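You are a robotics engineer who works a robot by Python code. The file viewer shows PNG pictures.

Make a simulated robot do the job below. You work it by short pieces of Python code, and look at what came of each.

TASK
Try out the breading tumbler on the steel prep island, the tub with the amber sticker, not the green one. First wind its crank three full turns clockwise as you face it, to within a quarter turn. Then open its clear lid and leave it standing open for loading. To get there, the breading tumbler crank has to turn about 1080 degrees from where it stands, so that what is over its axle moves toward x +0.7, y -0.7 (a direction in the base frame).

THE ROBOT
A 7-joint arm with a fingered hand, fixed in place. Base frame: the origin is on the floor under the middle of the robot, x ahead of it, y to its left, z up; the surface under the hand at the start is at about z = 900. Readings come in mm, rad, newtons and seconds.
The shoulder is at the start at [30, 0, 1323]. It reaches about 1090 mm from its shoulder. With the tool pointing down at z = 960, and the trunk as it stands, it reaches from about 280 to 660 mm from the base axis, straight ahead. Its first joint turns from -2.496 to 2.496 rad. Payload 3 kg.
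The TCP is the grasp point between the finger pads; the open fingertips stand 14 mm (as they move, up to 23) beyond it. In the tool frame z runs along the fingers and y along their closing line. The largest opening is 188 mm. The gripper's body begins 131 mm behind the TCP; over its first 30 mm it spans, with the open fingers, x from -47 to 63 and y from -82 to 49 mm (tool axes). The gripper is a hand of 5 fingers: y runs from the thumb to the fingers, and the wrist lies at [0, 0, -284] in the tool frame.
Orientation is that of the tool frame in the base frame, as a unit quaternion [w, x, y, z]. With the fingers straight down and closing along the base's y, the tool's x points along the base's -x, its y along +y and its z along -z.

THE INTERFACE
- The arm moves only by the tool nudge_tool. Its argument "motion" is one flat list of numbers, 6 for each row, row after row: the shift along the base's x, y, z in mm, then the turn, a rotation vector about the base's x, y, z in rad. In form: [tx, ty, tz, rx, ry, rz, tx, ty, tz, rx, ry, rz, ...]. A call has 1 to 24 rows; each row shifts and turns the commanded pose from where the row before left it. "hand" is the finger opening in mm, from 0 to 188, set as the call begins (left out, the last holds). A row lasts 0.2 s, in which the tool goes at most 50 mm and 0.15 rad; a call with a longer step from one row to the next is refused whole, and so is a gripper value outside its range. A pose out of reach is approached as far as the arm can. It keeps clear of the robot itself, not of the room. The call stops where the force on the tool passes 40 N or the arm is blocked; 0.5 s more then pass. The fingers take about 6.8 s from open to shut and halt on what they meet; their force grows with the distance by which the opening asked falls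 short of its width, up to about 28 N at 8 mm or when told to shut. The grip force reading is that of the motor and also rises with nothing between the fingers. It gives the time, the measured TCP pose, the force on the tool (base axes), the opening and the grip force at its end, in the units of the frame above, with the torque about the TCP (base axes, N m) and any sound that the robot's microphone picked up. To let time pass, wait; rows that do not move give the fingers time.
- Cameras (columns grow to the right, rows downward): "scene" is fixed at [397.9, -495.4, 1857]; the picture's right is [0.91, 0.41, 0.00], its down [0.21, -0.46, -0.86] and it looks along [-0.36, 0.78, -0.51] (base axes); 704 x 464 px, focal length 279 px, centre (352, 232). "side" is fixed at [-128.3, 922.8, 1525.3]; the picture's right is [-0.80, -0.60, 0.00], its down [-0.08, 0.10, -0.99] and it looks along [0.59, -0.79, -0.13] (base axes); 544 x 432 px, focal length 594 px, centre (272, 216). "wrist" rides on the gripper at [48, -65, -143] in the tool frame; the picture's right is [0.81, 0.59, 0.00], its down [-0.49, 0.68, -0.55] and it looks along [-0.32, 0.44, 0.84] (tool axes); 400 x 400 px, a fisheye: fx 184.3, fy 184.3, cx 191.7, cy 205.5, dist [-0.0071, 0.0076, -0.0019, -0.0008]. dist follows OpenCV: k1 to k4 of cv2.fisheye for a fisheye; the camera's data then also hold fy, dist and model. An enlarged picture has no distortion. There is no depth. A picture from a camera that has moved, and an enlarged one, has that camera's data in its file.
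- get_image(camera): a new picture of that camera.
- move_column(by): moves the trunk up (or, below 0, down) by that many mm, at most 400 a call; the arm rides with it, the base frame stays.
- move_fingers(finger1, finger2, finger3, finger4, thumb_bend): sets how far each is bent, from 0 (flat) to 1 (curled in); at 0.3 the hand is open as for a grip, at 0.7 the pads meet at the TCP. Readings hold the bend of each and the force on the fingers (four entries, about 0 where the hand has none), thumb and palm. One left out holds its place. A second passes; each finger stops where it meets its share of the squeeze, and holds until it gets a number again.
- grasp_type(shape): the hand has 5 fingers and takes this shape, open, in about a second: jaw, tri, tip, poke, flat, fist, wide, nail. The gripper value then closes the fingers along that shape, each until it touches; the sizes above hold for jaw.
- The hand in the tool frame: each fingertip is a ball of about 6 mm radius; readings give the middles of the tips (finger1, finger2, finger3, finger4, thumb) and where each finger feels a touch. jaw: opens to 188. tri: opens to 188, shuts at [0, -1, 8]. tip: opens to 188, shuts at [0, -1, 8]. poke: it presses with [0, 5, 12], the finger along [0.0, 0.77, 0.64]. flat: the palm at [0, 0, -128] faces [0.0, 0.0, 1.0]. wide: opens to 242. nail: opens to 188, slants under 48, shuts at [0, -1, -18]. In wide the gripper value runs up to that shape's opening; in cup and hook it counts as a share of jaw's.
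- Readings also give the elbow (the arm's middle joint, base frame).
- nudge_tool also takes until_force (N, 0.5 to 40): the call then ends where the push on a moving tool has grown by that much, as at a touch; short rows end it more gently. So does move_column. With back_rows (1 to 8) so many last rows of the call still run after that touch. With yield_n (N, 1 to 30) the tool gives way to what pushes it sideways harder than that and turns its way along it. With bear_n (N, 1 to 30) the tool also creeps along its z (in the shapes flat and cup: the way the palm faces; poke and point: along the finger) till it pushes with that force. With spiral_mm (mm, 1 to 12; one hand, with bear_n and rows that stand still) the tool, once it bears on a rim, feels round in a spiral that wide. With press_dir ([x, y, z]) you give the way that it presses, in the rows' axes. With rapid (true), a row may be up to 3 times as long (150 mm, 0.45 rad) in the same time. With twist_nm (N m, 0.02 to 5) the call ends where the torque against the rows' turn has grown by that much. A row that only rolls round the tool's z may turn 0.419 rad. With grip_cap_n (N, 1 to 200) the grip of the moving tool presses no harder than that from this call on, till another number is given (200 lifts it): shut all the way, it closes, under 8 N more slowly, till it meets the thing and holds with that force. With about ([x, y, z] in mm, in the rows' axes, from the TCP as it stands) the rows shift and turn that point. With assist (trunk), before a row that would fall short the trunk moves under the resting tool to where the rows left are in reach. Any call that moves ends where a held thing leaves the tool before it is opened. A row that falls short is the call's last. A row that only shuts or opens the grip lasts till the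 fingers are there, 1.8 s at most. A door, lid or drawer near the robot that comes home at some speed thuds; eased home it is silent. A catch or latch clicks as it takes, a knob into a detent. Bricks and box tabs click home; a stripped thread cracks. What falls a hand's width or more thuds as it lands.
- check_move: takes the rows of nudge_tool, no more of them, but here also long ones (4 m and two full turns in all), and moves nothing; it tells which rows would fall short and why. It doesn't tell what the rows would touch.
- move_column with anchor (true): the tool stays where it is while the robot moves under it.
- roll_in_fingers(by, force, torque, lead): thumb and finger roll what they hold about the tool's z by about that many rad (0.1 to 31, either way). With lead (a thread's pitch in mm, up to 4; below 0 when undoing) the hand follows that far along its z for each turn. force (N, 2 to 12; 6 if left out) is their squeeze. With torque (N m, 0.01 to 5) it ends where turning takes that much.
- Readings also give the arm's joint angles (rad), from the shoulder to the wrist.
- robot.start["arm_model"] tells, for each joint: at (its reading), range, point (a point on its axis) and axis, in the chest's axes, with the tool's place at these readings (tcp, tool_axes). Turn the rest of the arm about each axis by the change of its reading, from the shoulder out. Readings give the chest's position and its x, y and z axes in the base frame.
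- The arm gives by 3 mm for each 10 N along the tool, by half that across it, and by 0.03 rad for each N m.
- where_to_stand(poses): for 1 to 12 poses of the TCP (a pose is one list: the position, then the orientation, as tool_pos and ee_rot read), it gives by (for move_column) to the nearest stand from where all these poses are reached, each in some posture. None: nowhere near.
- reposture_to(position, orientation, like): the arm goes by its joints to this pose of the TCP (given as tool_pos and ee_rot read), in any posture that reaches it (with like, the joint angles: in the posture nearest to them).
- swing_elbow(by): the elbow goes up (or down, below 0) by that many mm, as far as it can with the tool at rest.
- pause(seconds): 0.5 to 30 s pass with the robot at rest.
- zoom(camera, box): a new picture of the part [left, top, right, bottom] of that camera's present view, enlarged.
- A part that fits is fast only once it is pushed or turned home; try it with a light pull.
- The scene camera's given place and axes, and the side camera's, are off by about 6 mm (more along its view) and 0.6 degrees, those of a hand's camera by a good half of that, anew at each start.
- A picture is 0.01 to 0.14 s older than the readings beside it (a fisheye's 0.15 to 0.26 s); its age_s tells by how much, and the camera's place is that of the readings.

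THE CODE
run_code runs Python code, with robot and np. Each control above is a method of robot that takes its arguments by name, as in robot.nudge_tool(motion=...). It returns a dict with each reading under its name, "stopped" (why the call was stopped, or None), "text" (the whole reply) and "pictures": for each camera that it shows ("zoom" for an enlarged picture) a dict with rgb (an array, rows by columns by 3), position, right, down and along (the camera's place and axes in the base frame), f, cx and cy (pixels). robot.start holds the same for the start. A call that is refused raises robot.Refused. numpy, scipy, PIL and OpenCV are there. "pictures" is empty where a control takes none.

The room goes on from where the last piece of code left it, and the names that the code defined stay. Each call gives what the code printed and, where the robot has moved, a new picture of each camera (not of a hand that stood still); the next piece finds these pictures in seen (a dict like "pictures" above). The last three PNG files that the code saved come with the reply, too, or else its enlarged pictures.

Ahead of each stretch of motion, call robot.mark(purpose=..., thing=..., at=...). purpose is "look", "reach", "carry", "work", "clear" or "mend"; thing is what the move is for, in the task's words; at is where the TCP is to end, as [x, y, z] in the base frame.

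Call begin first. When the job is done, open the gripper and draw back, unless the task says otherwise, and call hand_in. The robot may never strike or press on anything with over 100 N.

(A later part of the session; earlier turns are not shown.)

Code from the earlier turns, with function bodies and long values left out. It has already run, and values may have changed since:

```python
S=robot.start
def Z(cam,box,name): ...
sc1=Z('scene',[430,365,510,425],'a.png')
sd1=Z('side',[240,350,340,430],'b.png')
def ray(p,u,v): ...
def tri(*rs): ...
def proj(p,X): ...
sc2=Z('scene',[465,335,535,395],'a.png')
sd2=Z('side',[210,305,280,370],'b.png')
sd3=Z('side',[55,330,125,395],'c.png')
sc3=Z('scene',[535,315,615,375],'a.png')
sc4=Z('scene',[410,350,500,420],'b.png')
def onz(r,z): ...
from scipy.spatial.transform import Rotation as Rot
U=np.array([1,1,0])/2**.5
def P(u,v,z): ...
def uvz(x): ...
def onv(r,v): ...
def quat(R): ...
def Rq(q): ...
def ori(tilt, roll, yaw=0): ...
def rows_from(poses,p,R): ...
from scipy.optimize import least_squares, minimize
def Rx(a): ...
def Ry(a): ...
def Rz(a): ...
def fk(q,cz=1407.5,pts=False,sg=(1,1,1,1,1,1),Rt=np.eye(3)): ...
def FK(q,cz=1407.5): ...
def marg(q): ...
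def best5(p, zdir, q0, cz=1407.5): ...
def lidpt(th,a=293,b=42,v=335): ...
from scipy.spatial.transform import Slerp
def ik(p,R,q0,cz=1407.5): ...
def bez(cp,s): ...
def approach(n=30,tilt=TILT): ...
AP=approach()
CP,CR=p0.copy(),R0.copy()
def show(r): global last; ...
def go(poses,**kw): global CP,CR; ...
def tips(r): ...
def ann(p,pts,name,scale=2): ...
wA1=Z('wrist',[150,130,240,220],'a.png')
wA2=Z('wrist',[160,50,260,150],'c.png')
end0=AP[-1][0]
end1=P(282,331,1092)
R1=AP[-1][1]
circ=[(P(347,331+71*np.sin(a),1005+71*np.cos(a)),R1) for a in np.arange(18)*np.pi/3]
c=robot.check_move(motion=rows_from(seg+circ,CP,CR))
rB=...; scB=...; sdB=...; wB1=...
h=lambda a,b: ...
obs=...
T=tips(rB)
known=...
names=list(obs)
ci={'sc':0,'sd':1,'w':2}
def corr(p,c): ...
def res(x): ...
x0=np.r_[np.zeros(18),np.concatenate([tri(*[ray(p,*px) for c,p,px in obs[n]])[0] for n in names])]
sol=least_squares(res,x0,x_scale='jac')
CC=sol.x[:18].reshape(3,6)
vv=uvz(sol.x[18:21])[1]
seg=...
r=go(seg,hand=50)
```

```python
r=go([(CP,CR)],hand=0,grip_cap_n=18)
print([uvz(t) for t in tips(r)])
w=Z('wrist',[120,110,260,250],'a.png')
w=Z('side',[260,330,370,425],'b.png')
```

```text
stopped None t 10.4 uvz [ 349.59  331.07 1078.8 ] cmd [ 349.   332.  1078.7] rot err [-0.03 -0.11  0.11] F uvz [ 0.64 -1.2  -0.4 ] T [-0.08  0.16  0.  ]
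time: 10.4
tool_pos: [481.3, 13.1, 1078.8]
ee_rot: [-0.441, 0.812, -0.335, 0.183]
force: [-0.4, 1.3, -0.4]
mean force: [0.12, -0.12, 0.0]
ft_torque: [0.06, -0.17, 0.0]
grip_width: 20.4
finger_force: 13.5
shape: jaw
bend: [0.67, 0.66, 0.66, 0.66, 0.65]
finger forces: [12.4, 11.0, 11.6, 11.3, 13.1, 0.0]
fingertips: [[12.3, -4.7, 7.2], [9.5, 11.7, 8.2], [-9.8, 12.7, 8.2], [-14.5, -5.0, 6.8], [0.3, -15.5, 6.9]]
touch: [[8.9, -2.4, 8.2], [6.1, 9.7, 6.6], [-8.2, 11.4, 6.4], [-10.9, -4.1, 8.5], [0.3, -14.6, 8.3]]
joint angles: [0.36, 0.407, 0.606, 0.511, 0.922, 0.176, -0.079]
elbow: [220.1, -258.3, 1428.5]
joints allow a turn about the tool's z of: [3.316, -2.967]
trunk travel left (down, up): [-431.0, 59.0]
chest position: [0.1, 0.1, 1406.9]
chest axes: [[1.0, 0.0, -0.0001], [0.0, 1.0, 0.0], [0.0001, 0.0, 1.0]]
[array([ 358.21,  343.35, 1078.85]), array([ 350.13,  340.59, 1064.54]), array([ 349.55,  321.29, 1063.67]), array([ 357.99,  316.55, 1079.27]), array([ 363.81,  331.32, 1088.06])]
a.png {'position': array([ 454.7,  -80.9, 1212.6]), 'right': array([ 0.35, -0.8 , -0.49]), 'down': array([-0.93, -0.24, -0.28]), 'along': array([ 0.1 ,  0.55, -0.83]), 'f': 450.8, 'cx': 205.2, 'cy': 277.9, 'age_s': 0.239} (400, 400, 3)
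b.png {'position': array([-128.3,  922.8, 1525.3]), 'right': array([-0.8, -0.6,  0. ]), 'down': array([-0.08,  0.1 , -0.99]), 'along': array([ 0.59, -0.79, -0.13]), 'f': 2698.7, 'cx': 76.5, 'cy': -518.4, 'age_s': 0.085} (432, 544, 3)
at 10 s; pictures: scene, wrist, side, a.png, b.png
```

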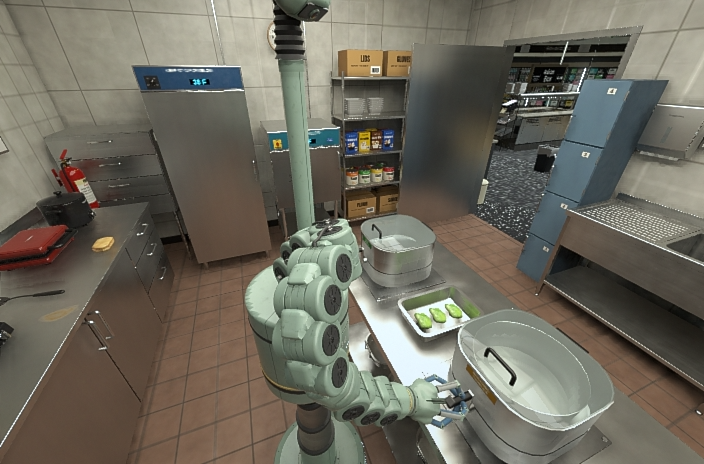

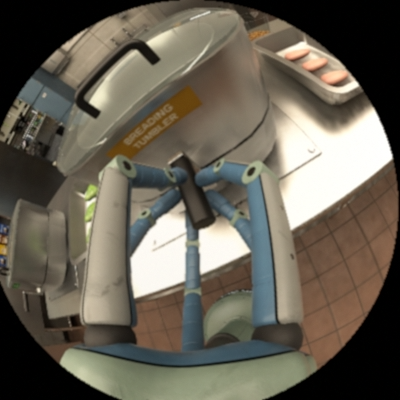

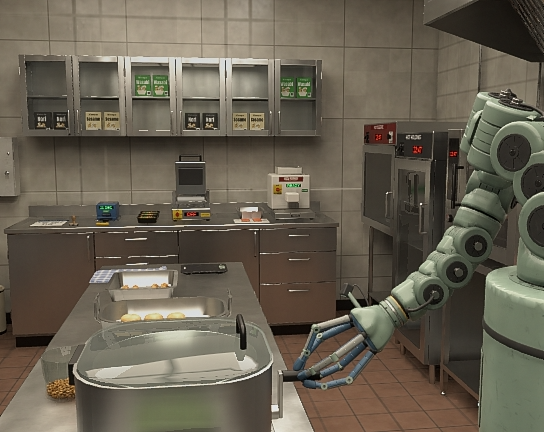

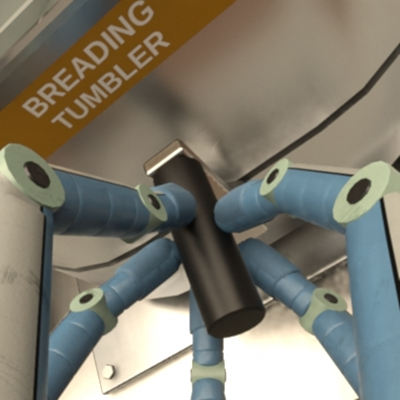

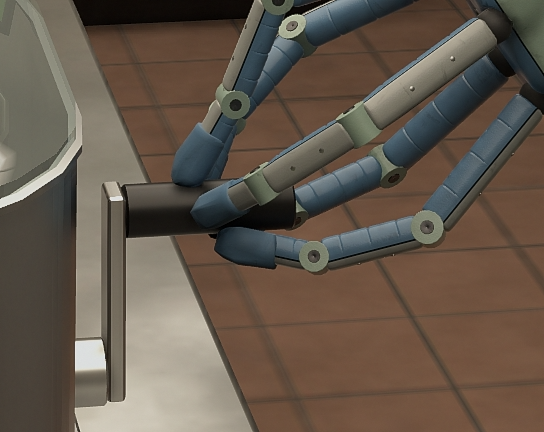

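```python
RC=70.3;CV=331.5;CZ=1078.7-RC;CU=349
def cp(a,rc=None):
    rc=rc or RC;a=np.radians(a);return (P(CU,CV+rc*np.sin(a),CZ+rc*np.cos(a)),R1)
angs=[4,11,21,33,45,57,69,81,93,105,117,127,135]
c=robot.check_move(motion=rows_from([cp(a) for a in np.arange(1,25)*15],CP,CR));print(c['text'])
if c['text'].startswith('every'):
    robot.mark(purpose='work',thing='breading tumbler crank',at=[float(x) for x in cp(1080)[0]])
    r=go([cp(a) for a in angs])
    print([uvz(t) for t in tips(r)])
    w=Z('wrist',[100,90,280,270],'a.png')
    w=Z('scene',[400,370,520,464],'b.png')
```

```text
every row is in reach
fingertips at the last pose, as now bent (base frame): [[494.0, 10.0, 1079.0], [487.0, 7.0, 1065.0], [473.0, 20.0, 1064.0], [475.0, 30.0, 1079.0], [490.0, 23.0, 1089.0]]
stopped None t 13.4 uvz [351.29 395.13 955.6 ] cmd [349.   381.21 958.69] rot err [-0.37 -0.19 -1.58] F uvz [  9.76  30.26 -15.5 ] T [ 0.01 -0.01 -0.36]
time: 13.4
tool_pos: [527.8, -31.0, 955.6]
ee_rot: [-0.436, 0.808, -0.346, 0.191]
force: [28.3, -14.5, -15.5]
ft_torque: [0.0, 0.02, -0.36]
grip_width: 14.5
finger_force: 18.1
shape: jaw
bend: [0.72, 0.7, 0.69, 0.6, 0.67]
finger forces: [0.0, 0.1, 16.8, 23.4, 56.8, 0.1]
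fingertips: [[0.1, 0.4, 2.7], [4.3, 5.1, 3.3], [-4.5, 7.0, 4.7], [-27.9, -8.5, 10.2], [-0.7, -8.8, 7.0]]
touch: [-, -, [-8.1, 8.4, -0.8], [-25.2, -9.1, 10.5], [-3.0, -9.3, 9.4]]
joint angles: [0.077, 0.579, 0.454, 0.34, 1.377, 0.38, 0.077]
elbow: [316.5, -205.4, 1333.7]
joints allow a turn about the tool's z of: [2.967, -3.142]
trunk travel left (down, up): [-431.0, 59.0]
chest position: [4.2, -2.3, 1408.0]
chest axes: [[1.0, 0.0, -0.0028], [0.0, 1.0, 0.0011], [0.0028, -0.0011, 1.0]]
[array([353.33, 395.3 , 953.79]), array([351.15, 399.47, 949.56]), array([351.52, 390.69, 947.14]), array([365.24, 367.6 , 956.95]), array([361.98, 394.7 , 959.14])]
a.png {'position': array([ 497.7, -122. , 1088.8]), 'right': array([ 0.32, -0.81, -0.49]), 'down': array([-0.94, -0.21, -0.27]), 'along': array([ 0.12,  0.54, -0.83]), 'f': 318.5, 'cx': 204.5, 'cy': 264.8, 'age_s': 0.239} (400, 400, 3)
b.png {'position': array([ 397.9, -495.4, 1857. ]), 'right': array([0.91, 0.41, 0.  ]), 'down': array([ 0.21, -0.46, -0.86]), 'along': array([-0.36,  0.78, -0.51]), 'f': 1379.3, 'cx': -181.1, 'cy': -681.2, 'age_s': 0.082} (464, 704, 3)
at 13 s; pictures: scene, wrist, side, a.png, b.png
```

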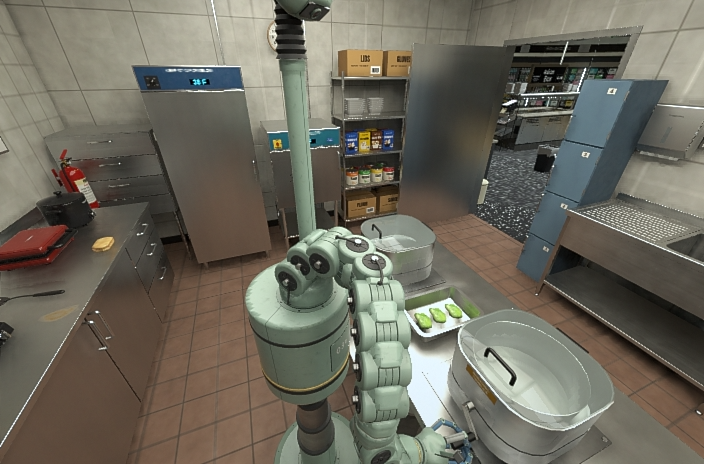

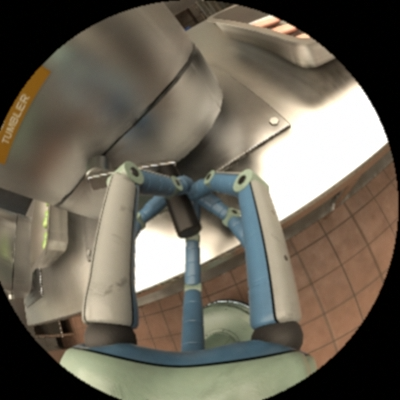

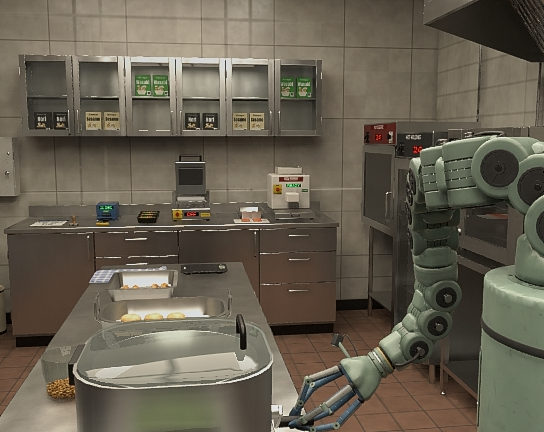

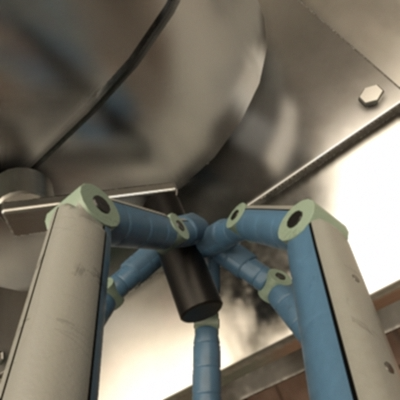

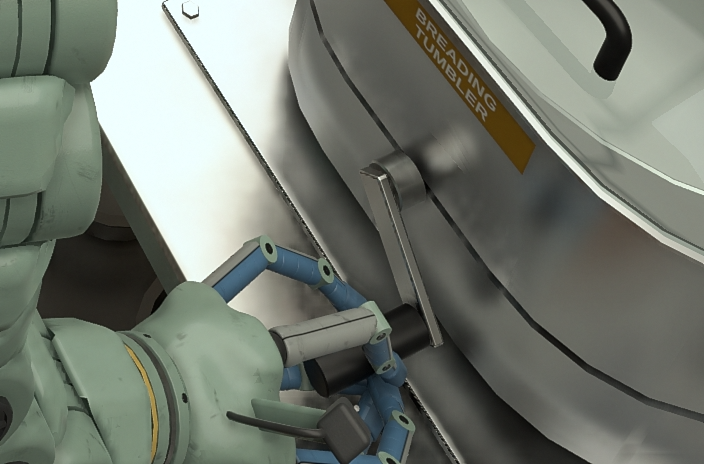

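```python
robot.mark(purpose='mend',thing='breading tumbler crank',at=[float(x) for x in CP])
r=go([(CP,CR)],hand=24,grip_cap_n=200)
print([uvz(t) for t in tips(r)])
w=Z('wrist',[100,90,280,270],'a.png')
w=Z('scene',[400,370,520,464],'b.png')
```

```text
stopped None t 15.8 uvz [352.07 393.93 954.2 ] cmd [349.   381.21 958.69] rot err [ 0.06 -0.59 -1.38] F uvz [ 1.27 -4.38  0.3 ] T [0.03 0.03 0.  ]
time: 15.8
tool_pos: [527.5, -29.6, 954.2]
ee_rot: [-0.441, 0.807, -0.344, 0.192]
force: [-2.2, 4.0, 0.3]
mean force: [-0.77, 0.32, -0.67]
ft_torque: [0.04, 0.0, 0.0]
grip_width: 26.1
finger_force: 8.0
shape: jaw
bend: [0.64, 0.67, 0.65, 0.61, 0.64]
finger forces: [0.0, 0.0, 0.1, 6.8, 3.6, 0.0]
fingertips: [[18.7, -6.3, 7.1], [8.4, 11.3, 6.8], [-10.8, 15.6, 7.5], [-27.0, -8.0, 10.1], [0.4, -21.5, 7.2]]
touch: [-, -, -, [-22.2, -8.8, 8.9], [-3.7, -18.9, 9.6]]
joint angles: [0.073, 0.585, 0.449, 0.335, 1.384, 0.387, 0.091]
elbow: [321.2, -202.7, 1332.1]
joints allow a turn about the tool's z of: [2.967, -3.316]
trunk travel left (down, up): [-431.0, 59.0]
chest position: [-0.9, -0.3, 1408.6]
chest axes: [[1.0, 0.0, 0.0002], [0.0, 1.0, -0.0002], [-0.0002, 0.0002, 1.0]]
[array([360.99, 412.84, 955.81]), array([351.52, 402.4 , 941.07]), array([350.26, 383.19, 936.94]), array([365.53, 367.24, 955.34]), array([369.69, 394.66, 968.46])]
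a.png {'position': array([ 497.6, -122.5, 1088.1]), 'right': array([ 0.33, -0.81, -0.49]), 'down': array([-0.94, -0.21, -0.28]), 'along': array([ 0.12,  0.55, -0.82]), 'f': 318.5, 'cx': 204.5, 'cy': 264.8, 'age_s': 0.259} (400, 400, 3)
b.png {'position': array([ 397.9, -495.4, 1857. ]), 'right': array([0.91, 0.41, 0.  ]), 'down': array([ 0.21, -0.46, -0.86]), 'along': array([-0.36,  0.78, -0.51]), 'f': 1379.3, 'cx': -181.1, 'cy': -681.2, 'age_s': 0.068} (464, 704, 3)
at 16 s; pictures: scene, wrist, side, a.png, b.png
```

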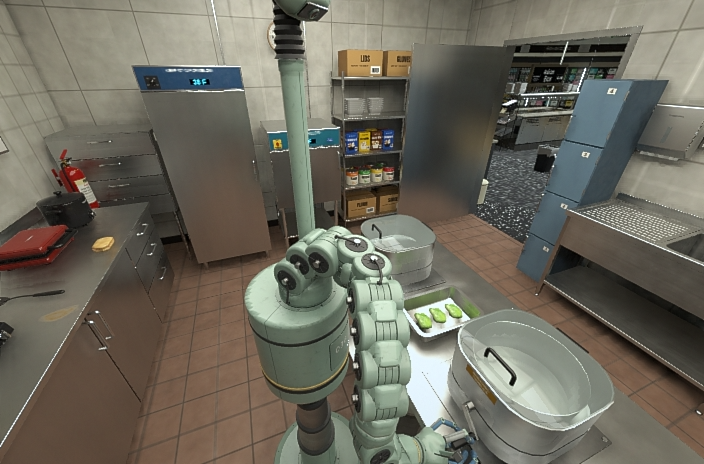

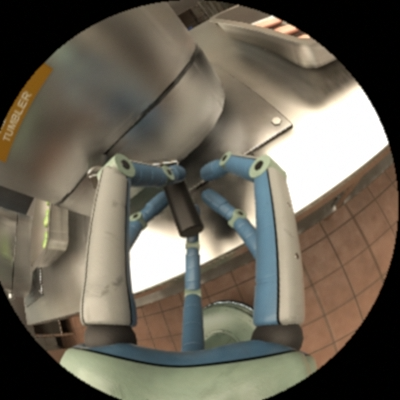

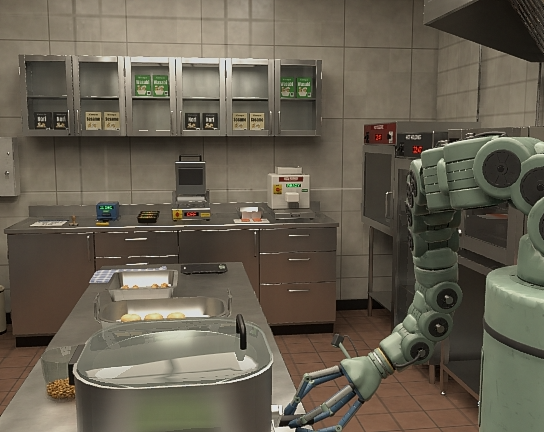

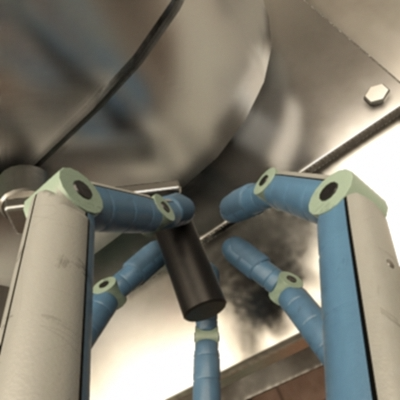

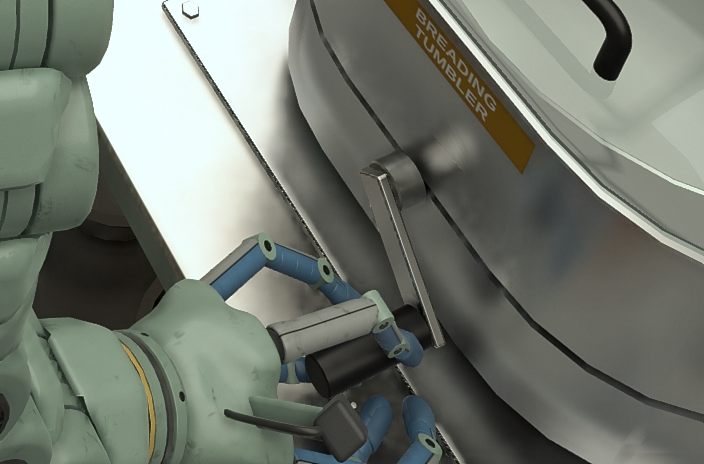

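```python
def sync():
    global CP,CR
    CP,CR=np.array(last['tool_pos']),Rq(last['ee_rot'])
sync()
robot.mark(purpose='work',thing='breading tumbler crank',at=[float(x) for x in cp(1080)[0]])
mid=((CP+cp(135)[0])/2,Slerp([0,1],Rot.from_matrix([CR,R1]))(0.5).as_matrix())
r=go([mid]+[cp(a) for a in [135,140,147,155,164,173,182,190,196]])
print([uvz(t) for t in tips(r)])
w=Z('wrist',[100,90,280,270],'a.png')
w=Z('scene',[400,370,520,464],'b.png')
```

```text
stopped stopped in row 6: the held thing left the tool; the commanded pose is now the measured one t 17.8 uvz [346.48 348.18 947.4 ] cmd [349.   312.12 940.82] rot err [-0.21  0.71  1.09] F uvz [ 0.92  3.18 -4.1 ] T [ 0.06  0.03 -0.03]
time: 17.8
tool_pos: [491.2, -1.2, 947.4]
ee_rot: [-0.439, 0.817, -0.331, 0.174]
force: [2.9, -1.6, -4.1]
ft_torque: [0.06, 0.02, -0.03]
grip_width: 25.4
finger_force: 0.1
shape: jaw
bend: [0.64, 0.63, 0.65, 0.65, 0.65]
finger forces: [3.4, 6.1, 0.1, 0.0, 0.0, 0.0]
fingertips: [[20.6, -5.8, 9.0], [14.4, 19.0, 9.0], [-10.1, 15.5, 7.1], [-17.2, -5.9, 8.5], [0.5, -18.2, 6.5]]
touch: [[16.0, -3.4, 9.7], [11.9, 16.0, 5.0], -, -, -]
joint angles: [0.045, 0.583, 0.483, 0.365, 1.344, 0.377, -0.021]
elbow: [307.7, -197.4, 1328.4]
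joints allow a turn about the tool's z of: [3.142, -3.142]
trunk travel left (down, up): [-431.0, 59.0]
chest position: [0.5, -1.2, 1407.1]
chest axes: [[1.0, 0.0, -0.0003], [0.0, 1.0, 0.0001], [0.0003, -0.0001, 1.0]]
stopped in row 6: the held thing left the tool; the commanded pose is now the measured one
[array([357.58, 368.57, 947.11]), array([343.72, 362.5 , 926.51]), array([343.61, 338.03, 930.63]), array([356.5 , 330.79, 947.71]), array([361.99, 348.46, 958.95])]
a.png {'position': array([ 468. ,  -92.9, 1081.4]), 'right': array([ 0.35, -0.79, -0.49]), 'down': array([-0.93, -0.26, -0.26]), 'along': array([ 0.08,  0.55, -0.83]), 'f': 318.5, 'cx': 204.5, 'cy': 264.8, 'age_s': 0.25} (400, 400, 3)
b.png {'position': array([ 397.9, -495.4, 1857. ]), 'right': array([0.91, 0.41, 0.  ]), 'down': array([ 0.21, -0.46, -0.86]), 'along': array([-0.36,  0.78, -0.51]), 'f': 1379.3, 'cx': -181.1, 'cy': -681.2, 'age_s': 0.092} (464, 704, 3)
at 18 s; pictures: scene, wrist, side, a.png, b.png
```

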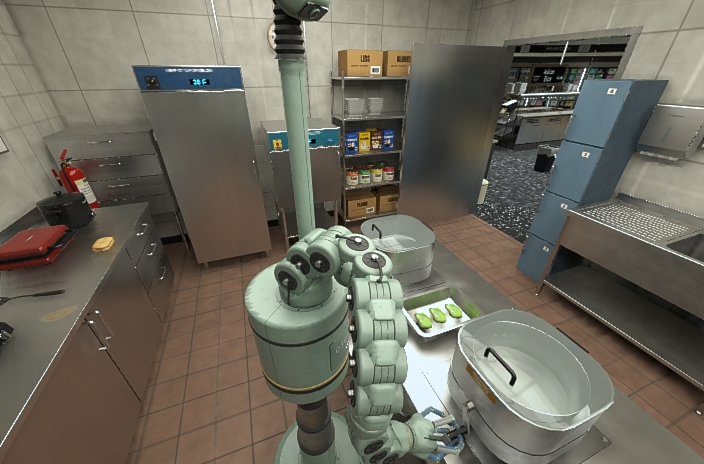

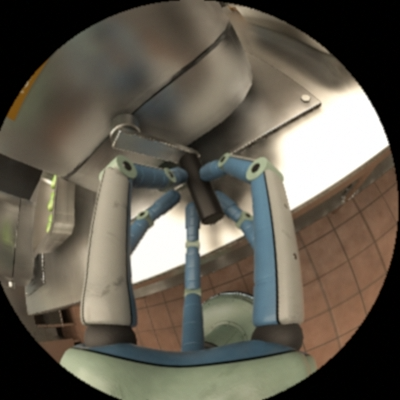

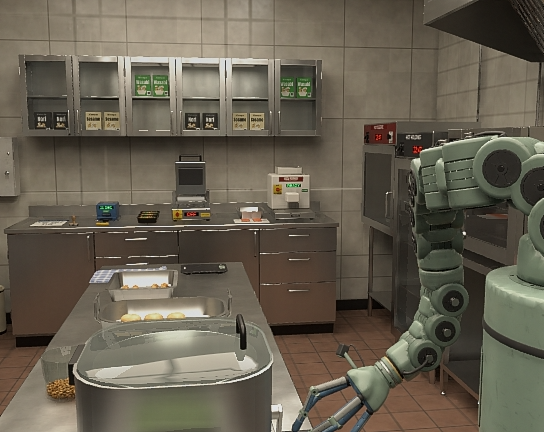

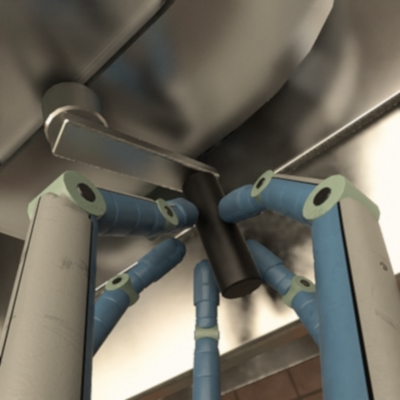

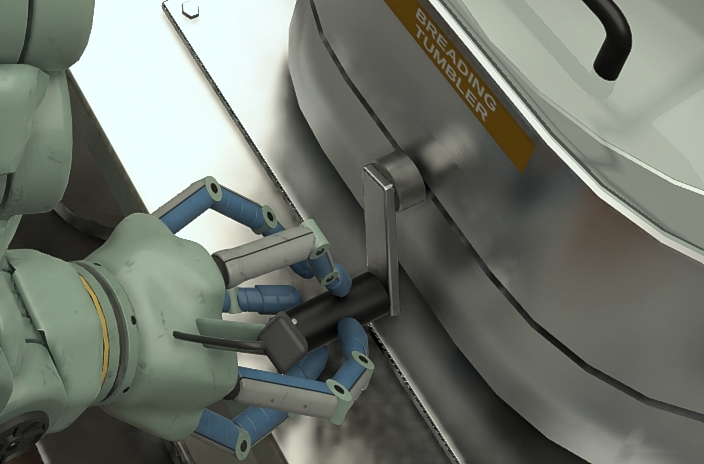

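```python
sync()
def hang():
    x=uvz(last['tool_pos']);return np.degrees(np.arctan2(x[1]-CV,x[2]-CZ))%360,np.hypot(x[1]-CV,x[2]-CZ)
print(hang())
angs=[169,175,183]+list(np.arange(193,344,10))+[352,357,360]
r=go([cp(a) for a in angs])
print(hang(),[uvz(t) for t in tips(r)])
w=Z('wrist',[100,90,280,270],'a.png')
w=Z('scene',[400,370,520,464],'b.png')
```

```text
(np.float64(164.70728187346833), np.float64(63.239241659765995))
stopped None t 22.7 uvz [ 348.89  328.95 1080.4 ] cmd [ 349.   331.5 1078.7] rot err [-0.08  0.03 -0.1 ] F uvz [-0.35 -2.05 -2.2 ] T [0.01 0.04 0.  ]
time: 22.7
tool_pos: [479.3, 14.1, 1080.4]
ee_rot: [-0.44, 0.812, -0.337, 0.183]
force: [-1.7, 1.2, -2.2]
ft_torque: [0.03, -0.02, 0.0]
grip_width: 24.8
finger_force: 0.1
shape: jaw
bend: [0.65, 0.66, 0.64, 0.64, 0.65]
finger forces: [0.1, 1.0, 3.2, 0.8, 0.4, 0.1]
fingertips: [[17.7, -5.6, 8.0], [9.7, 12.4, 6.7], [-10.1, 15.5, 7.1], [-18.3, -6.3, 8.2], [-0.2, -18.6, 7.9]]
touch: [-, [5.0, 10.9, 5.1], [-8.3, 12.6, 5.4], [-12.9, -4.8, 8.7], [-0.7, -14.1, 10.2]]
joint angles: [0.506, 0.415, 0.367, 0.534, 1.396, 0.232, -0.325]
elbow: [258.7, -262.1, 1436.5]
joints allow a turn about the tool's z of: [3.316, -2.967]
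trunk travel left (down, up): [-431.0, 59.0]
chest position: [-0.0, -0.9, 1406.8]
chest axes: [[1.0, 0.0, 0.0001], [0.0, 1.0, -0.0001], [-0.0001, 0.0001, 1.0]]
(np.float64(357.9685024756537), np.float64(72.04528114254254)) [array([ 358.62,  346.66, 1080.74]), array([ 347.72,  338.65, 1066.36]), array([ 346.39,  318.85, 1063.53]), array([ 359.23,  310.66, 1081.19]), array([ 365.66,  328.77, 1091.67])]
a.png {'position': array([ 452.2,  -78.4, 1213. ]), 'right': array([ 0.35, -0.8 , -0.49]), 'down': array([-0.93, -0.23, -0.27]), 'along': array([ 0.1 ,  0.56, -0.83]), 'f': 318.5, 'cx': 204.5, 'cy': 264.8, 'age_s': 0.234} (400, 400, 3)
b.png {'position': array([ 397.9, -495.4, 1857. ]), 'right': array([0.91, 0.41, 0.  ]), 'down': array([ 0.21, -0.46, -0.86]), 'along': array([-0.36,  0.78, -0.51]), 'f': 1379.3, 'cx': -181.1, 'cy': -681.2, 'age_s': 0.076} (464, 704, 3)
at 23 s; pictures: scene, wrist, side, a.png, b.png
```

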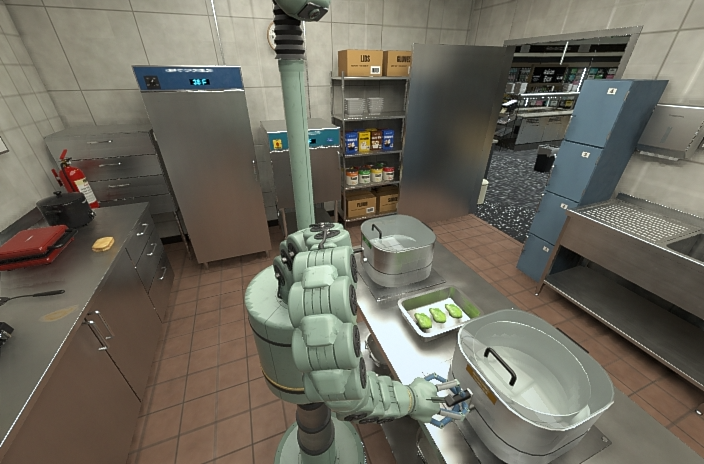

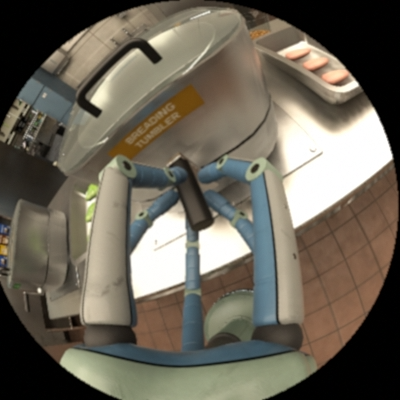

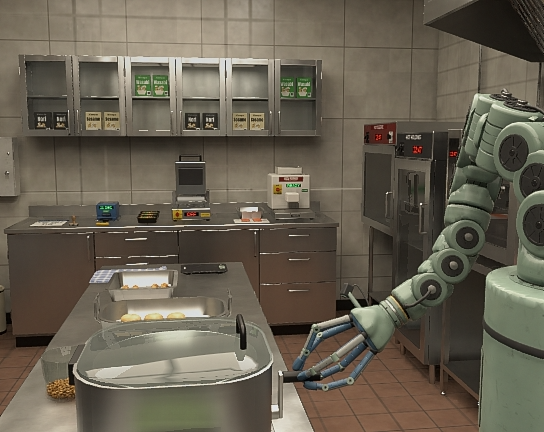

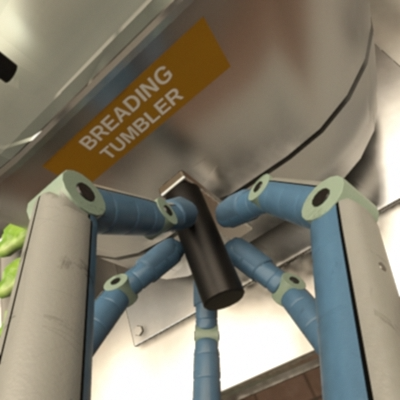

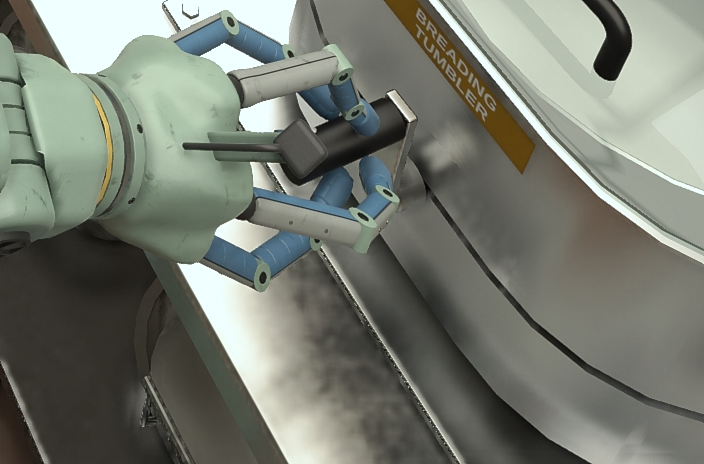

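```python
def ok(r):
    ft=np.array(r['fingertips']);rad=np.hypot(ft[:,0],ft[:,1])
    return (not r['stopped']) and rad.max()<25 and np.linalg.norm(r['force'])<12 and max(r['finger forces'])>0.3
a0=360
for k,a1 in enumerate([600,840,1083]):
    wts=np.r_[0.6,np.ones(22),0.6];angs=a0+(a1-a0)*np.cumsum(wts)/wts.sum()
    r=go([cp(a) for a in angs]);print(hang())
    w=Z('wrist',[100,90,280,270],'abc'[k]+'.png')
    if not ok(r):print('halt');break
    a0=a1
```

```text
stopped None t 28.0 uvz [348.75 268.7  973.5 ] cmd [349.   270.62 973.25] rot err [-0.12 -0.06 -0.15] F uvz [-0.42  2.83 -2.2 ] T [-0.02  0.02 -0.03]
time: 28.0
tool_pos: [436.6, 56.6, 973.5]
ee_rot: [-0.44, 0.812, -0.337, 0.184]
force: [1.7, -2.3, -2.2]
ft_torque: [0.0, -0.03, -0.03]
grip_width: 23.1
finger_force: 0.0
shape: jaw
bend: [0.66, 0.65, 0.65, 0.65, 0.65]
finger forces: [0.9, 2.5, 0.4, 0.0, 0.6, 0.1]
fingertips: [[14.4, -5.1, 6.8], [9.6, 13.4, 7.9], [-10.1, 15.5, 7.1], [-16.6, -6.4, 7.2], [-0.2, -18.6, 7.9]]
touch: [[10.9, -3.7, 8.1], [6.8, 11.0, 6.4], [-8.6, 10.9, 5.1], -, [-0.5, -14.7, 11.5]]
joint angles: [0.323, 0.548, 0.396, 0.492, 1.548, 0.323, -0.553]
elbow: [270.7, -220.7, 1330.0]
joints allow a turn about the tool's z of: [3.491, -2.618]
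trunk travel left (down, up): [-431.0, 59.0]
chest position: [0.5, -0.6, 1408.1]
chest axes: [[1.0, 0.0, -0.0003], [0.0, 1.0, 0.0002], [0.0003, -0.0002, 1.0]]
(np.float64(240.93742662298104), np.float64(71.84551167512987))
a.png {'position': array([ 410.1,  -36.6, 1108.3]), 'right': array([ 0.34, -0.8 , -0.49]), 'down': array([-0.93, -0.23, -0.27]), 'along': array([ 0.1 ,  0.55, -0.83]), 'f': 318.5, 'cx': 204.5, 'cy': 264.8, 'age_s': 0.251} (400, 400, 3)
stopped None t 33.1 uvz [349.45 391.31 974.6 ] cmd [349.   392.38 973.25] rot err [ 0.06 -0.03 -0.12] F uvz [-0.49 -0.64  2.4 ] T [ 0.02  0.02 -0.02]
time: 33.1
tool_pos: [523.8, -29.6, 974.6]
ee_rot: [-0.441, 0.811, -0.337, 0.183]
force: [-0.8, 0.1, 2.4]
ft_torque: [0.03, 0.0, -0.02]
grip_width: 25.0
finger_force: 0.0
shape: jaw
bend: [0.65, 0.65, 0.65, 0.65, 0.65]
finger forces: [0.0, 0.4, 1.2, 0.0, 2.4, 0.1]
fingertips: [[18.2, -6.8, 7.8], [11.3, 15.8, 8.0], [-10.0, 14.4, 7.1], [-17.3, -4.4, 7.3], [-0.4, -17.4, 7.4]]
touch: [-, -, [-7.2, 11.1, 5.7], -, [0.3, -14.5, 9.9]]
joint angles: [0.414, 0.543, 0.244, 0.384, 1.468, 0.34, -0.024]
elbow: [318.4, -238.6, 1349.3]
joints allow a turn about the tool's z of: [2.967, -3.142]
trunk travel left (down, up): [-431.0, 59.0]
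chest position: [0.1, -0.3, 1408.0]
chest axes: [[1.0, 0.0, 0.0], [0.0, 1.0, 0.0], [0.0, 0.0, 1.0]]
(np.float64(119.47059833628201), np.float64(68.70241723676632))
b.png {'position': array([ 496.4, -121.5, 1108. ]), 'right': array([ 0.35, -0.8 , -0.49]), 'down': array([-0.93, -0.23, -0.27]), 'along': array([ 0.1 ,  0.55, -0.83]), 'f': 318.5, 'cx': 204.5, 'cy': 264.8, 'age_s': 0.252} (400, 400, 3)
stopped None t 38.4 uvz [ 349.03  331.63 1079.2 ] cmd [ 349.    335.18 1078.6 ] rot err [ 0.05  0.09 -0.03] F uvz [-0.78 -1.48 -2.5 ] T [ 0.05 -0.01 -0.02]
time: 38.4
tool_pos: [481.3, 12.3, 1079.2]
ee_rot: [-0.441, 0.812, -0.337, 0.182]
force: [-1.6, 0.5, -2.5]
ft_torque: [0.03, 0.04, -0.02]
grip_width: 25.7
finger_force: 0.1
shape: jaw
bend: [0.65, 0.66, 0.64, 0.64, 0.64]
finger forces: [0.1, 0.7, 3.1, 0.6, 0.5, 0.1]
fingertips: [[17.1, -5.7, 6.9], [8.6, 12.8, 7.4], [-11.0, 16.3, 8.4], [-18.6, -5.6, 8.0], [0.4, -18.8, 7.7]]
touch: [-, [5.4, 9.9, 4.5], [-9.1, 11.8, 6.6], [-12.5, -5.5, 8.6], [-1.3, -14.4, 10.2]]
joint angles: [0.525, 0.417, 0.318, 0.531, 1.454, 0.248, -0.314]
elbow: [267.3, -256.5, 1437.5]
joints allow a turn about the tool's z of: [3.316, -2.967]
trunk travel left (down, up): [-431.0, 59.0]
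chest position: [-0.0, 0.8, 1407.5]
chest axes: [[1.0, 0.0, 0.0], [0.0, 1.0, -0.0001], [0.0, 0.0001, 1.0]]
(np.float64(0.10769682103024696), np.float64(70.80012507324122))
c.png {'position': array([ 455.6,  -82.2, 1213.5]), 'right': array([ 0.35, -0.8 , -0.5 ]), 'down': array([-0.93, -0.24, -0.27]), 'along': array([ 0.1 ,  0.56, -0.83]), 'f': 318.5, 'cx': 204.5, 'cy': 264.8, 'age_s': 0.252} (400, 400, 3)
at 38 s; pictures: scene, wrist, side, a.png, b.png, c.png
```

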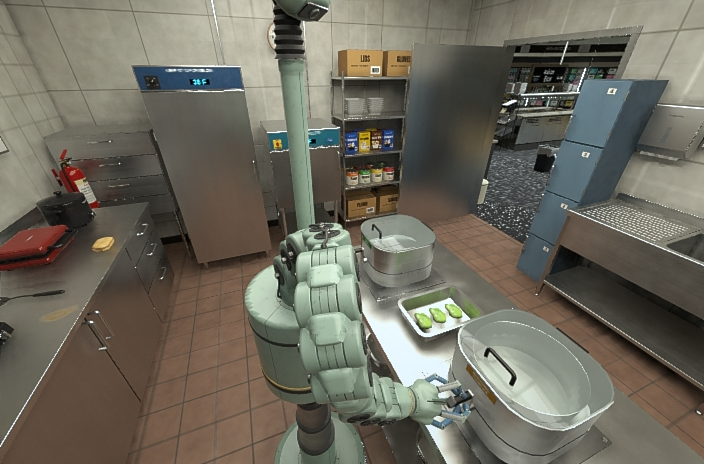

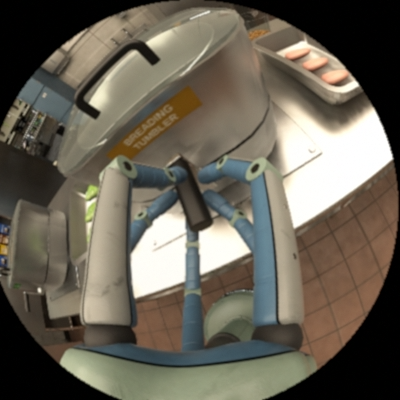

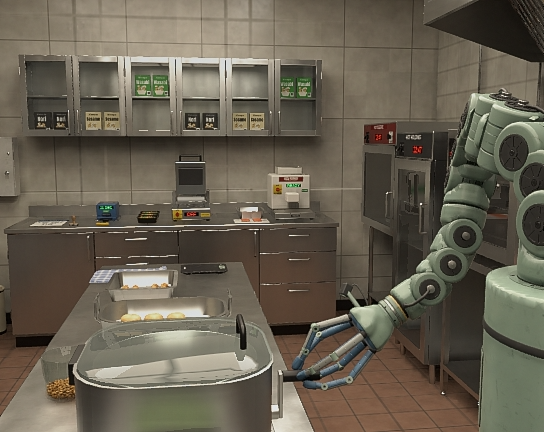

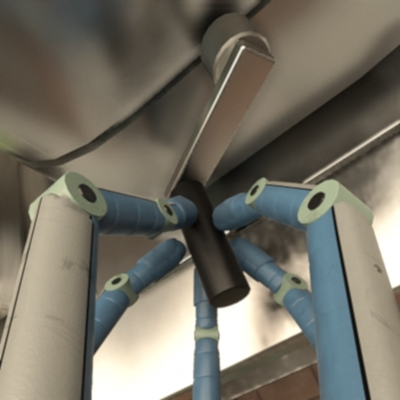

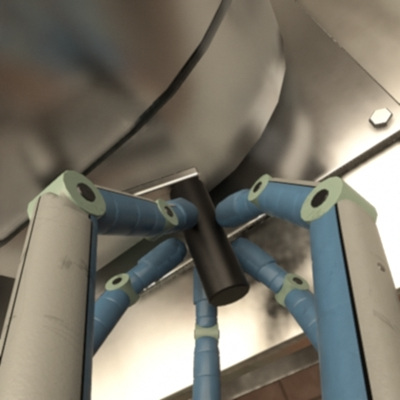

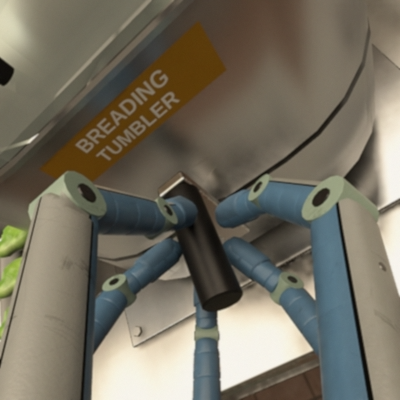

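```python
FA=np.radians([-18,54,126,198,-90])
def fpt(p,px,r,i,off=0):
    R=Rq(r['ee_rot']);t=np.array(r['tool_pos']);e=R@np.array([np.cos(FA[i]),np.sin(FA[i]),0]);n=np.cross(R[:,2],e)
    o,d=ray(corr(p,CC[1]),*px)
    if n@d>0:n=-n
    X=o+d*((t+n*off-o)@n)/(d@n);return np.array([(X-t)@e,(X-t)@R[:,2]])
print('thumb .56',[fpt(sdB,h(*px),rB,4,o) for px,o in [((975,15),0),((694,41),9),((599,205),8),((503,308),0)]])
print('f3 .56',[fpt(sdB,h(*px),rB,2,o) for px,o in [((994,494),9),((816,571),8),((673,565),0)]])
pg=dict(sdB);pg.update(f=2698.7,cx=76.5,cy=-518.4);rg=dict(tool_pos=[481.3,13.1,1078.8],ee_rot=[-0.441,0.812,-0.335,0.183])
print('thumb .655',[fpt(pg,px,rg,4,o) for px,o in [((278,-2),9),((236,104),8),((192,172),0)]])
print('f3 .66',[fpt(pg,px,rg,2,o) for px,o in [((535,90),0),((427,227),9),((314,257),8),((230,243),0)]])
ps=dict(sdB);ps.update(f=1403.7,cx=99.3,cy=510.9)
print('f1 .3',[fpt(ps,px,S,0,o) for px,o in [((352,48),0),((436,170),9),((468,269),8),((480,347),0)]])
print('f3 .3',[fpt(ps,px,S,2,o) for px,o in [((196,46),0),((117,171),9),((86,269),8),((68,347),0)]])
# lid geometry
c=lambda p:corr(p,CC[1])
print('bar top', onv(ray(c(sd2),235,58),372), 'bar sides', onv(ray(c(sd2),239,240),287),onv(ray(c(sd2),282,240),287))
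wA2c=corr(wA2,CC[2])
def onu(r,u):
    o,d=r;return uvz(o+d*(u-o@U)/(d@U))
print('bar mid',onu(ray(wA2c,*h(385,304)),465.6),onu(ray(corr(sc2,CC[0]),365,207),465.6))
print('lid front edge',uvz(onz(ray(wA2c,*h(350,612)),1149)),'rim',uvz(onz(ray(wA2c,*h(350,636)),1143)))
print('lid back edge',uvz(onz(ray(c(sd3),188,247),1149)),uvz(onz(ray(corr(sc3,CC[0]),330,203),1149)))
Z('side',[55,350,95,385],'a.png');Z('side',[245,345,290,385],'b.png');
```

```text
thumb .56 [array([  32.41, -135.68]), array([ 73.17, -71.08]), array([ 50.74, -28.48]), array([38.78,  6.09])]
f3 .56 [array([ 71.62, -69.8 ]), array([ 62.66, -22.62]), array([40.94,  6.21])]
thumb .655 [array([ 60.48, -68.94]), array([ 31.84, -30.07]), array([14.33,  1.34])]
f3 .66 [array([  38.54, -136.86]), array([ 60.82, -67.82]), array([ 45.11, -22.38]), array([19.86,  4.18])]
f1 .3 [array([  40.16, -132.29]), array([ 81.81, -73.53]), array([ 97.71, -28.17]), array([103.87,   7.86])]
f3 .3 [array([  37.36, -133.43]), array([ 79.38, -73.09]), array([ 94.08, -27.94]), array([100.57,   8.35])]
bar top [ 465.24  372.   1188.45] bar sides [ 471.67  287.   1163.56] [ 460.03  287.   1163.01]
bar mid [ 465.6   333.36 1185.82] [ 465.6   333.13 1183.35]
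lid front edge [ 413.92  334.55 1149.  ] rim [ 411.23  335.69 1143.  ]
lid back edge [ 744.92  237.79 1149.  ] [ 746.4   340.33 1149.  ]
a.png {'position': array([-128.3,  922.8, 1525.3]), 'right': array([-0.8, -0.6,  0. ]), 'down': array([-0.08,  0.1 , -0.99]), 'along': array([ 0.59, -0.79, -0.13]), 'f': 7324.9, 'cx': 2703.5, 'cy': -1653.9, 'age_s': 0.098} (432, 544, 3)
b.png {'position': array([-128.3,  922.8, 1525.3]), 'right': array([-0.8, -0.6,  0. ]), 'down': array([-0.08,  0.1 , -0.99]), 'along': array([ 0.59, -0.79, -0.13]), 'f': 6409.3, 'cx': 320.6, 'cy': -1393.2, 'age_s': 0.098} (432, 544, 3)
at 38 s; pictures: a.png, b.png
```

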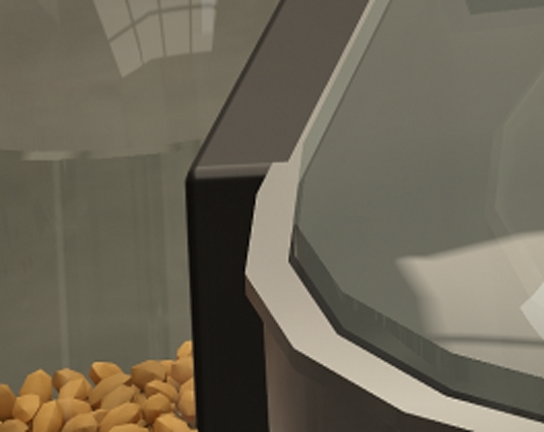

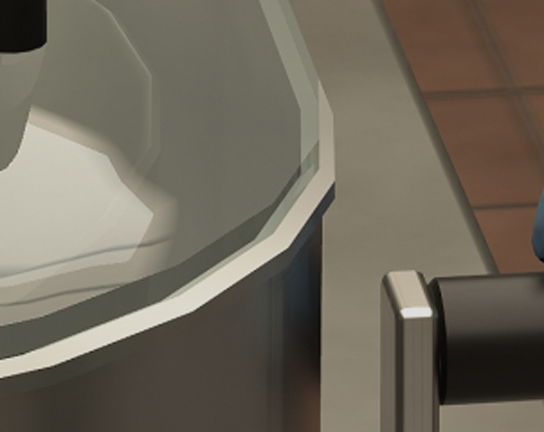

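```python
HU,HZ=750,1145;LV=332.5;BA,BB=284.4,38
def lidpt(th,a=None,b=None):
    a=BA if a is None else a;b=BB if b is None else b
    t=np.radians(th);return P(HU-a*np.cos(t)+b*np.sin(t),LV,HZ+a*np.sin(t)+b*np.cos(t))
BT=np.array([0,-19.5,-3.])
def barpose(th,tilt):
    R=ori(tilt,180);return (lidpt(th)-R@BT,R)
def pushpose(th,tilt,a,r=40,b=-8):
    R=ori(tilt,180);return (lidpt(th,a,b)-R@np.array([0,.809*r,7.5]),R)
pre=[(P(300,332,1082),R1),(P(305,332,1150),R1),(P(405,LV,1205),ori(30,180))]
for thm,tm in [(60,50),(65,53),(70,56),(75,60)]:
    seq=pre+[barpose(thm*s,30+(tm-30)*s) for s in np.linspace(0,1,7)]+[pushpose(thm+3,tm-3,300),pushpose(82,42,305),pushpose(90,35,305),pushpose(100,27,310),pushpose(110,18,310)]
    print(thm,tm,robot.check_move(motion=rows_from(seq,CP,CR))['text'].split('\n')[0])
    if thm==65:
        q=np.array(last['joint angles'])
        for p,R in seq:
            q,e=ik(p,R,q);print(uvz(p),q,round(e,1))
```

```text
60 50 every row is in reach
65 53 every row is in reach
[ 300.  332. 1082.] [ 0.7   0.41  0.29  0.54  1.32  0.24 -0.29] 0.0
[ 305.  332. 1150.] [ 0.76  0.34  0.26  0.58  1.32  0.22 -0.19] 0.0
[ 405.   332.5 1205. ] [ 0.47  0.29  0.3   0.58  1.52  0.22 -0.15] 0.0
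[ 458.45  332.5  1164.61] [ 0.25  0.34  0.33  0.54  1.67  0.24 -0.19] 0.0
[ 469.45  332.5  1217.91] [ 0.22  0.26  0.3   0.56  1.69  0.19 -0.02] 0.0
[ 490.18  332.5  1268.05] [0.14 0.2  0.23 0.54 1.58 0.16 0.37] 0.0
[ 519.88  332.5  1313.26] [0.08 0.17 0.1  0.5  1.4  0.17 0.9 ] 0.1
[ 557.45  332.5  1351.97] [ 0.06  0.17 -0.04  0.44  1.2   0.21  1.42] 0.0
[ 601.52  332.5  1382.8 ] [ 0.09  0.19 -0.14  0.35  0.99  0.26  1.88] 0.0
[ 650.48  332.5  1404.68] [ 0.08  0.25 -0.16  0.23  0.7   0.33  2.31] 0.1
[ 650.17  332.5  1446.7 ] [ 0.08  0.23 -0.15  0.22  0.72  0.34  2.3 ] 0.0
[ 715.71  332.5  1474.99] [ 0.03  0.28 -0.13  0.17  0.73  0.32  2.35] 0.0
[ 754.42  332.5  1480.81] [ 0.    0.3  -0.12  0.17  0.84  0.27  2.25] 0.0
[ 803.96  332.5  1483.92] [-0.04  0.34 -0.11  0.15  0.97  0.23  2.14] 0.0
[ 851.38  332.5  1472.13] [-0.02  0.39 -0.14  0.12  1.23  0.18  1.91] 0.0
70 56 every row is in reach
75 60 would fall short: row 11 (row 11: the arm can't take that pose from this posture; short by 23.0 mm and 0.035 rad; another posture of the arm reaches the last pose; with assist the robot looks for a place from which the rows are in reach)
at 38 s; pictures: scene, wrist, side
```

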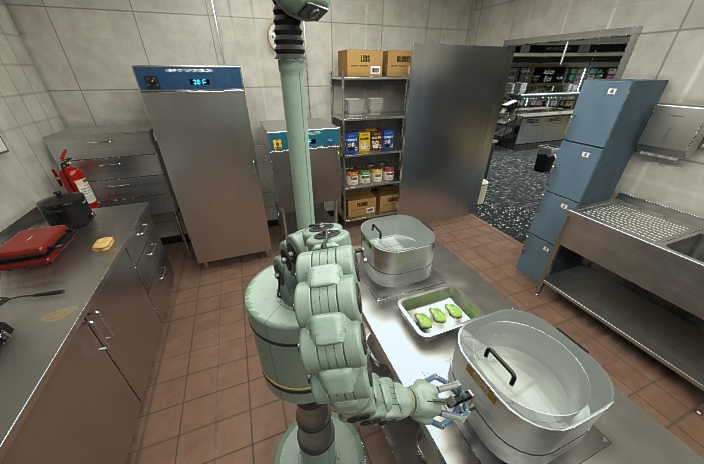

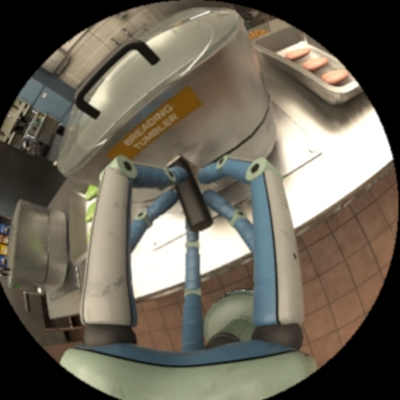

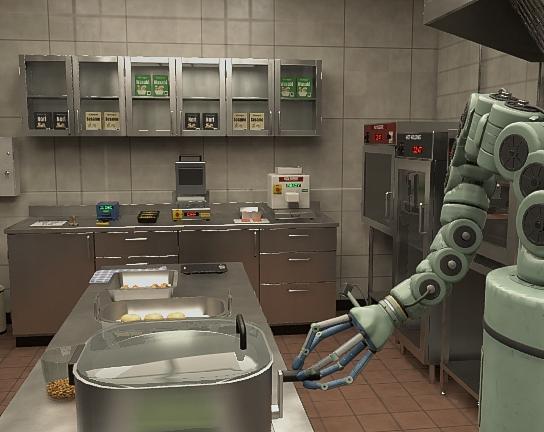

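```python
robot.mark(purpose='clear',thing='breading tumbler crank',at=[float(x) for x in P(296,333,1082)])
r=go([(P(349,333.5,1078.6),R1),(P(347,332.5,1078.6),R1),(P(338,332.5,1078.6),R1),(P(322,332.5,1078.6),R1),(P(306,332.5,1079),R1),(P(296,332.5,1082),R1)],hand=40)
if not r['stopped'] and max(r['finger forces'])<0.6:
    robot.mark(purpose='reach',thing='clear lid',at=[float(x) for x in barpose(0,30)[0]])
    cps=[CP.copy(),P(280,LV,1140),P(330,LV,1215),P(405,LV,1205)]
    seg=[]
    for t in np.linspace(0,1,11)[1:]:
        s=0.5*t+0.5*(3*t*t-2*t**3);seg.append((bez(cps,s),ori(33-3*s,180)))
    r=go(seg,hand=24)
    r=robot.move_fingers(finger1=0.68,finger4=0.68,finger2=0.0,finger3=0.0,thumb_bend=0.53);show(r)
    print([uvz(t) for t in tips(r)])
    w=Z('side',[220,270,400,425],'a.png')
    w=Z('scene',[400,320,540,440],'b.png')
```

```text
stopped None t 40.0 uvz [ 294.23  329.87 1083.7 ] cmd [ 296.   332.5 1082. ] rot err [-0.09 -0.12 -0.33] F uvz [ 0.42 -0.   -0.4 ] T [ 0.01 -0.01 -0.01]
time: 40.0
tool_pos: [441.3, -25.2, 1083.7]
ee_rot: [-0.44, 0.811, -0.338, 0.185]
force: [0.3, 0.3, -0.4]
ft_torque: [0.0, 0.02, -0.01]
grip_width: 41.3
finger_force: 0.0
shape: jaw
bend: [0.61, 0.61, 0.62, 0.61, 0.61]
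finger forces: [0.0, 0.1, 0.1, 0.1, 0.0, 0.0]
fingertips: [[25.2, -7.5, 7.5], [15.1, 21.0, 7.8], [-15.2, 20.5, 7.8], [-25.2, -8.0, 8.1], [0.3, -27.7, 6.8]]
joint angles: [0.728, 0.415, 0.276, 0.541, 1.337, 0.243, -0.309]
elbow: [223.5, -293.1, 1444.4]
joints allow a turn about the tool's z of: [3.316, -3.142]
trunk travel left (down, up): [-431.0, 59.0]
chest position: [-0.2, 0.7, 1407.6]
chest axes: [[1.0, 0.0, 0.0002], [0.0, 1.0, 0.0], [-0.0002, 0.0, 1.0]]
stopped None t 42.4 uvz [ 403.83  330.43 1206.2 ] cmd [ 405.   332.5 1205. ] rot err [ 0.11 -0.03  0.08] F uvz [ 0.   -0.42  0.1 ] T [0.   0.   0.04]
time: 42.4
tool_pos: [519.2, 51.9, 1206.2]
ee_rot: [-0.463, 0.8, -0.331, 0.191]
force: [-0.3, 0.3, 0.1]
ft_torque: [0.0, 0.0, 0.04]
grip_width: 24.5
finger_force: 0.0
shape: jaw
bend: [0.65, 0.65, 0.65, 0.65, 0.64]
finger forces: [0.1, 0.0, 0.0, 0.0, 0.1, 0.0]
fingertips: [[17.0, -4.8, 7.7], [10.9, 14.5, 7.9], [-11.2, 14.3, 6.7], [-17.4, -6.4, 7.9], [0.1, -18.7, 6.2]]
joint angles: [0.466, 0.288, 0.33, 0.585, 1.501, 0.206, -0.154]
elbow: [267.2, -224.3, 1541.8]
joints allow a turn about the tool's z of: [3.142, -3.316]
trunk travel left (down, up): [-431.0, 59.0]
chest position: [-0.1, 0.4, 1407.1]
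chest axes: [[1.0, 0.0, 0.0001], [0.0, 1.0, 0.0002], [-0.0001, -0.0002, 1.0]]
stopped None t 43.6 uvz [ 403.69  330.57 1206.  ] cmd [ 405.   332.5 1205. ] rot err [ 0.04  0.06 -0.04] F uvz [-0.21  0.64 -0.2 ] T [-0.02  0.04  0.04]
time: 43.6
tool_pos: [519.2, 51.7, 1206.0]
ee_rot: [-0.462, 0.8, -0.332, 0.191]
force: [0.3, -0.6, -0.2]
mean force: [-0.11, 0.01, -0.03]
ft_torque: [0.01, -0.04, 0.04]
grip_width: 29.2
finger_force: 0.1
shape: fingers
bend: [0.68, 0.35, 0.35, 0.68, 0.53]
finger forces: [0.1, 0.0, 0.0, 0.0, 0.1, 0.1]
fingertips: [[11.0, -4.6, 9.0], [50.2, 71.0, 9.7], [-52.6, 71.9, 8.0], [-10.3, -3.3, 7.8], [-0.3, -46.3, 6.5]]
joint angles: [0.468, 0.288, 0.332, 0.586, 1.501, 0.206, -0.157]
elbow: [264.2, -224.3, 1542.7]
trunk travel left (down, up): [-431.0, 59.0]
chest position: [-0.0, 0.7, 1407.1]
chest axes: [[1.0, 0.0, 0.0], [0.0, 1.0, 0.0], [0.0, 0.0, 1.0]]
[array([ 413.77,  341.58, 1205.47]), array([ 376.54,  380.68, 1139.61]), array([ 374.68,  277.88, 1139.8 ]), array([ 412.1 ,  320.28, 1204.97]), array([ 432.48,  330.33, 1242.84])]
a.png {'position': array([-128.3,  922.8, 1525.3]), 'right': array([-0.8, -0.6,  0. ]), 'down': array([-0.08,  0.1 , -0.99]), 'along': array([ 0.59, -0.79, -0.13]), 'f': 1654.0, 'cx': 166.1, 'cy': -150.5, 'age_s': 0.082} (432, 544, 3)
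b.png {'position': array([ 397.9, -495.4, 1857. ]), 'right': array([0.91, 0.41, 0.  ]), 'down': array([ 0.21, -0.46, -0.86]), 'along': array([-0.36,  0.78, -0.51]), 'f': 1080.5, 'cx': -104.3, 'cy': -340.3, 'age_s': 0.078} (464, 704, 3)
at 44 s; pictures: scene, wrist, side, a.png, b.png
```

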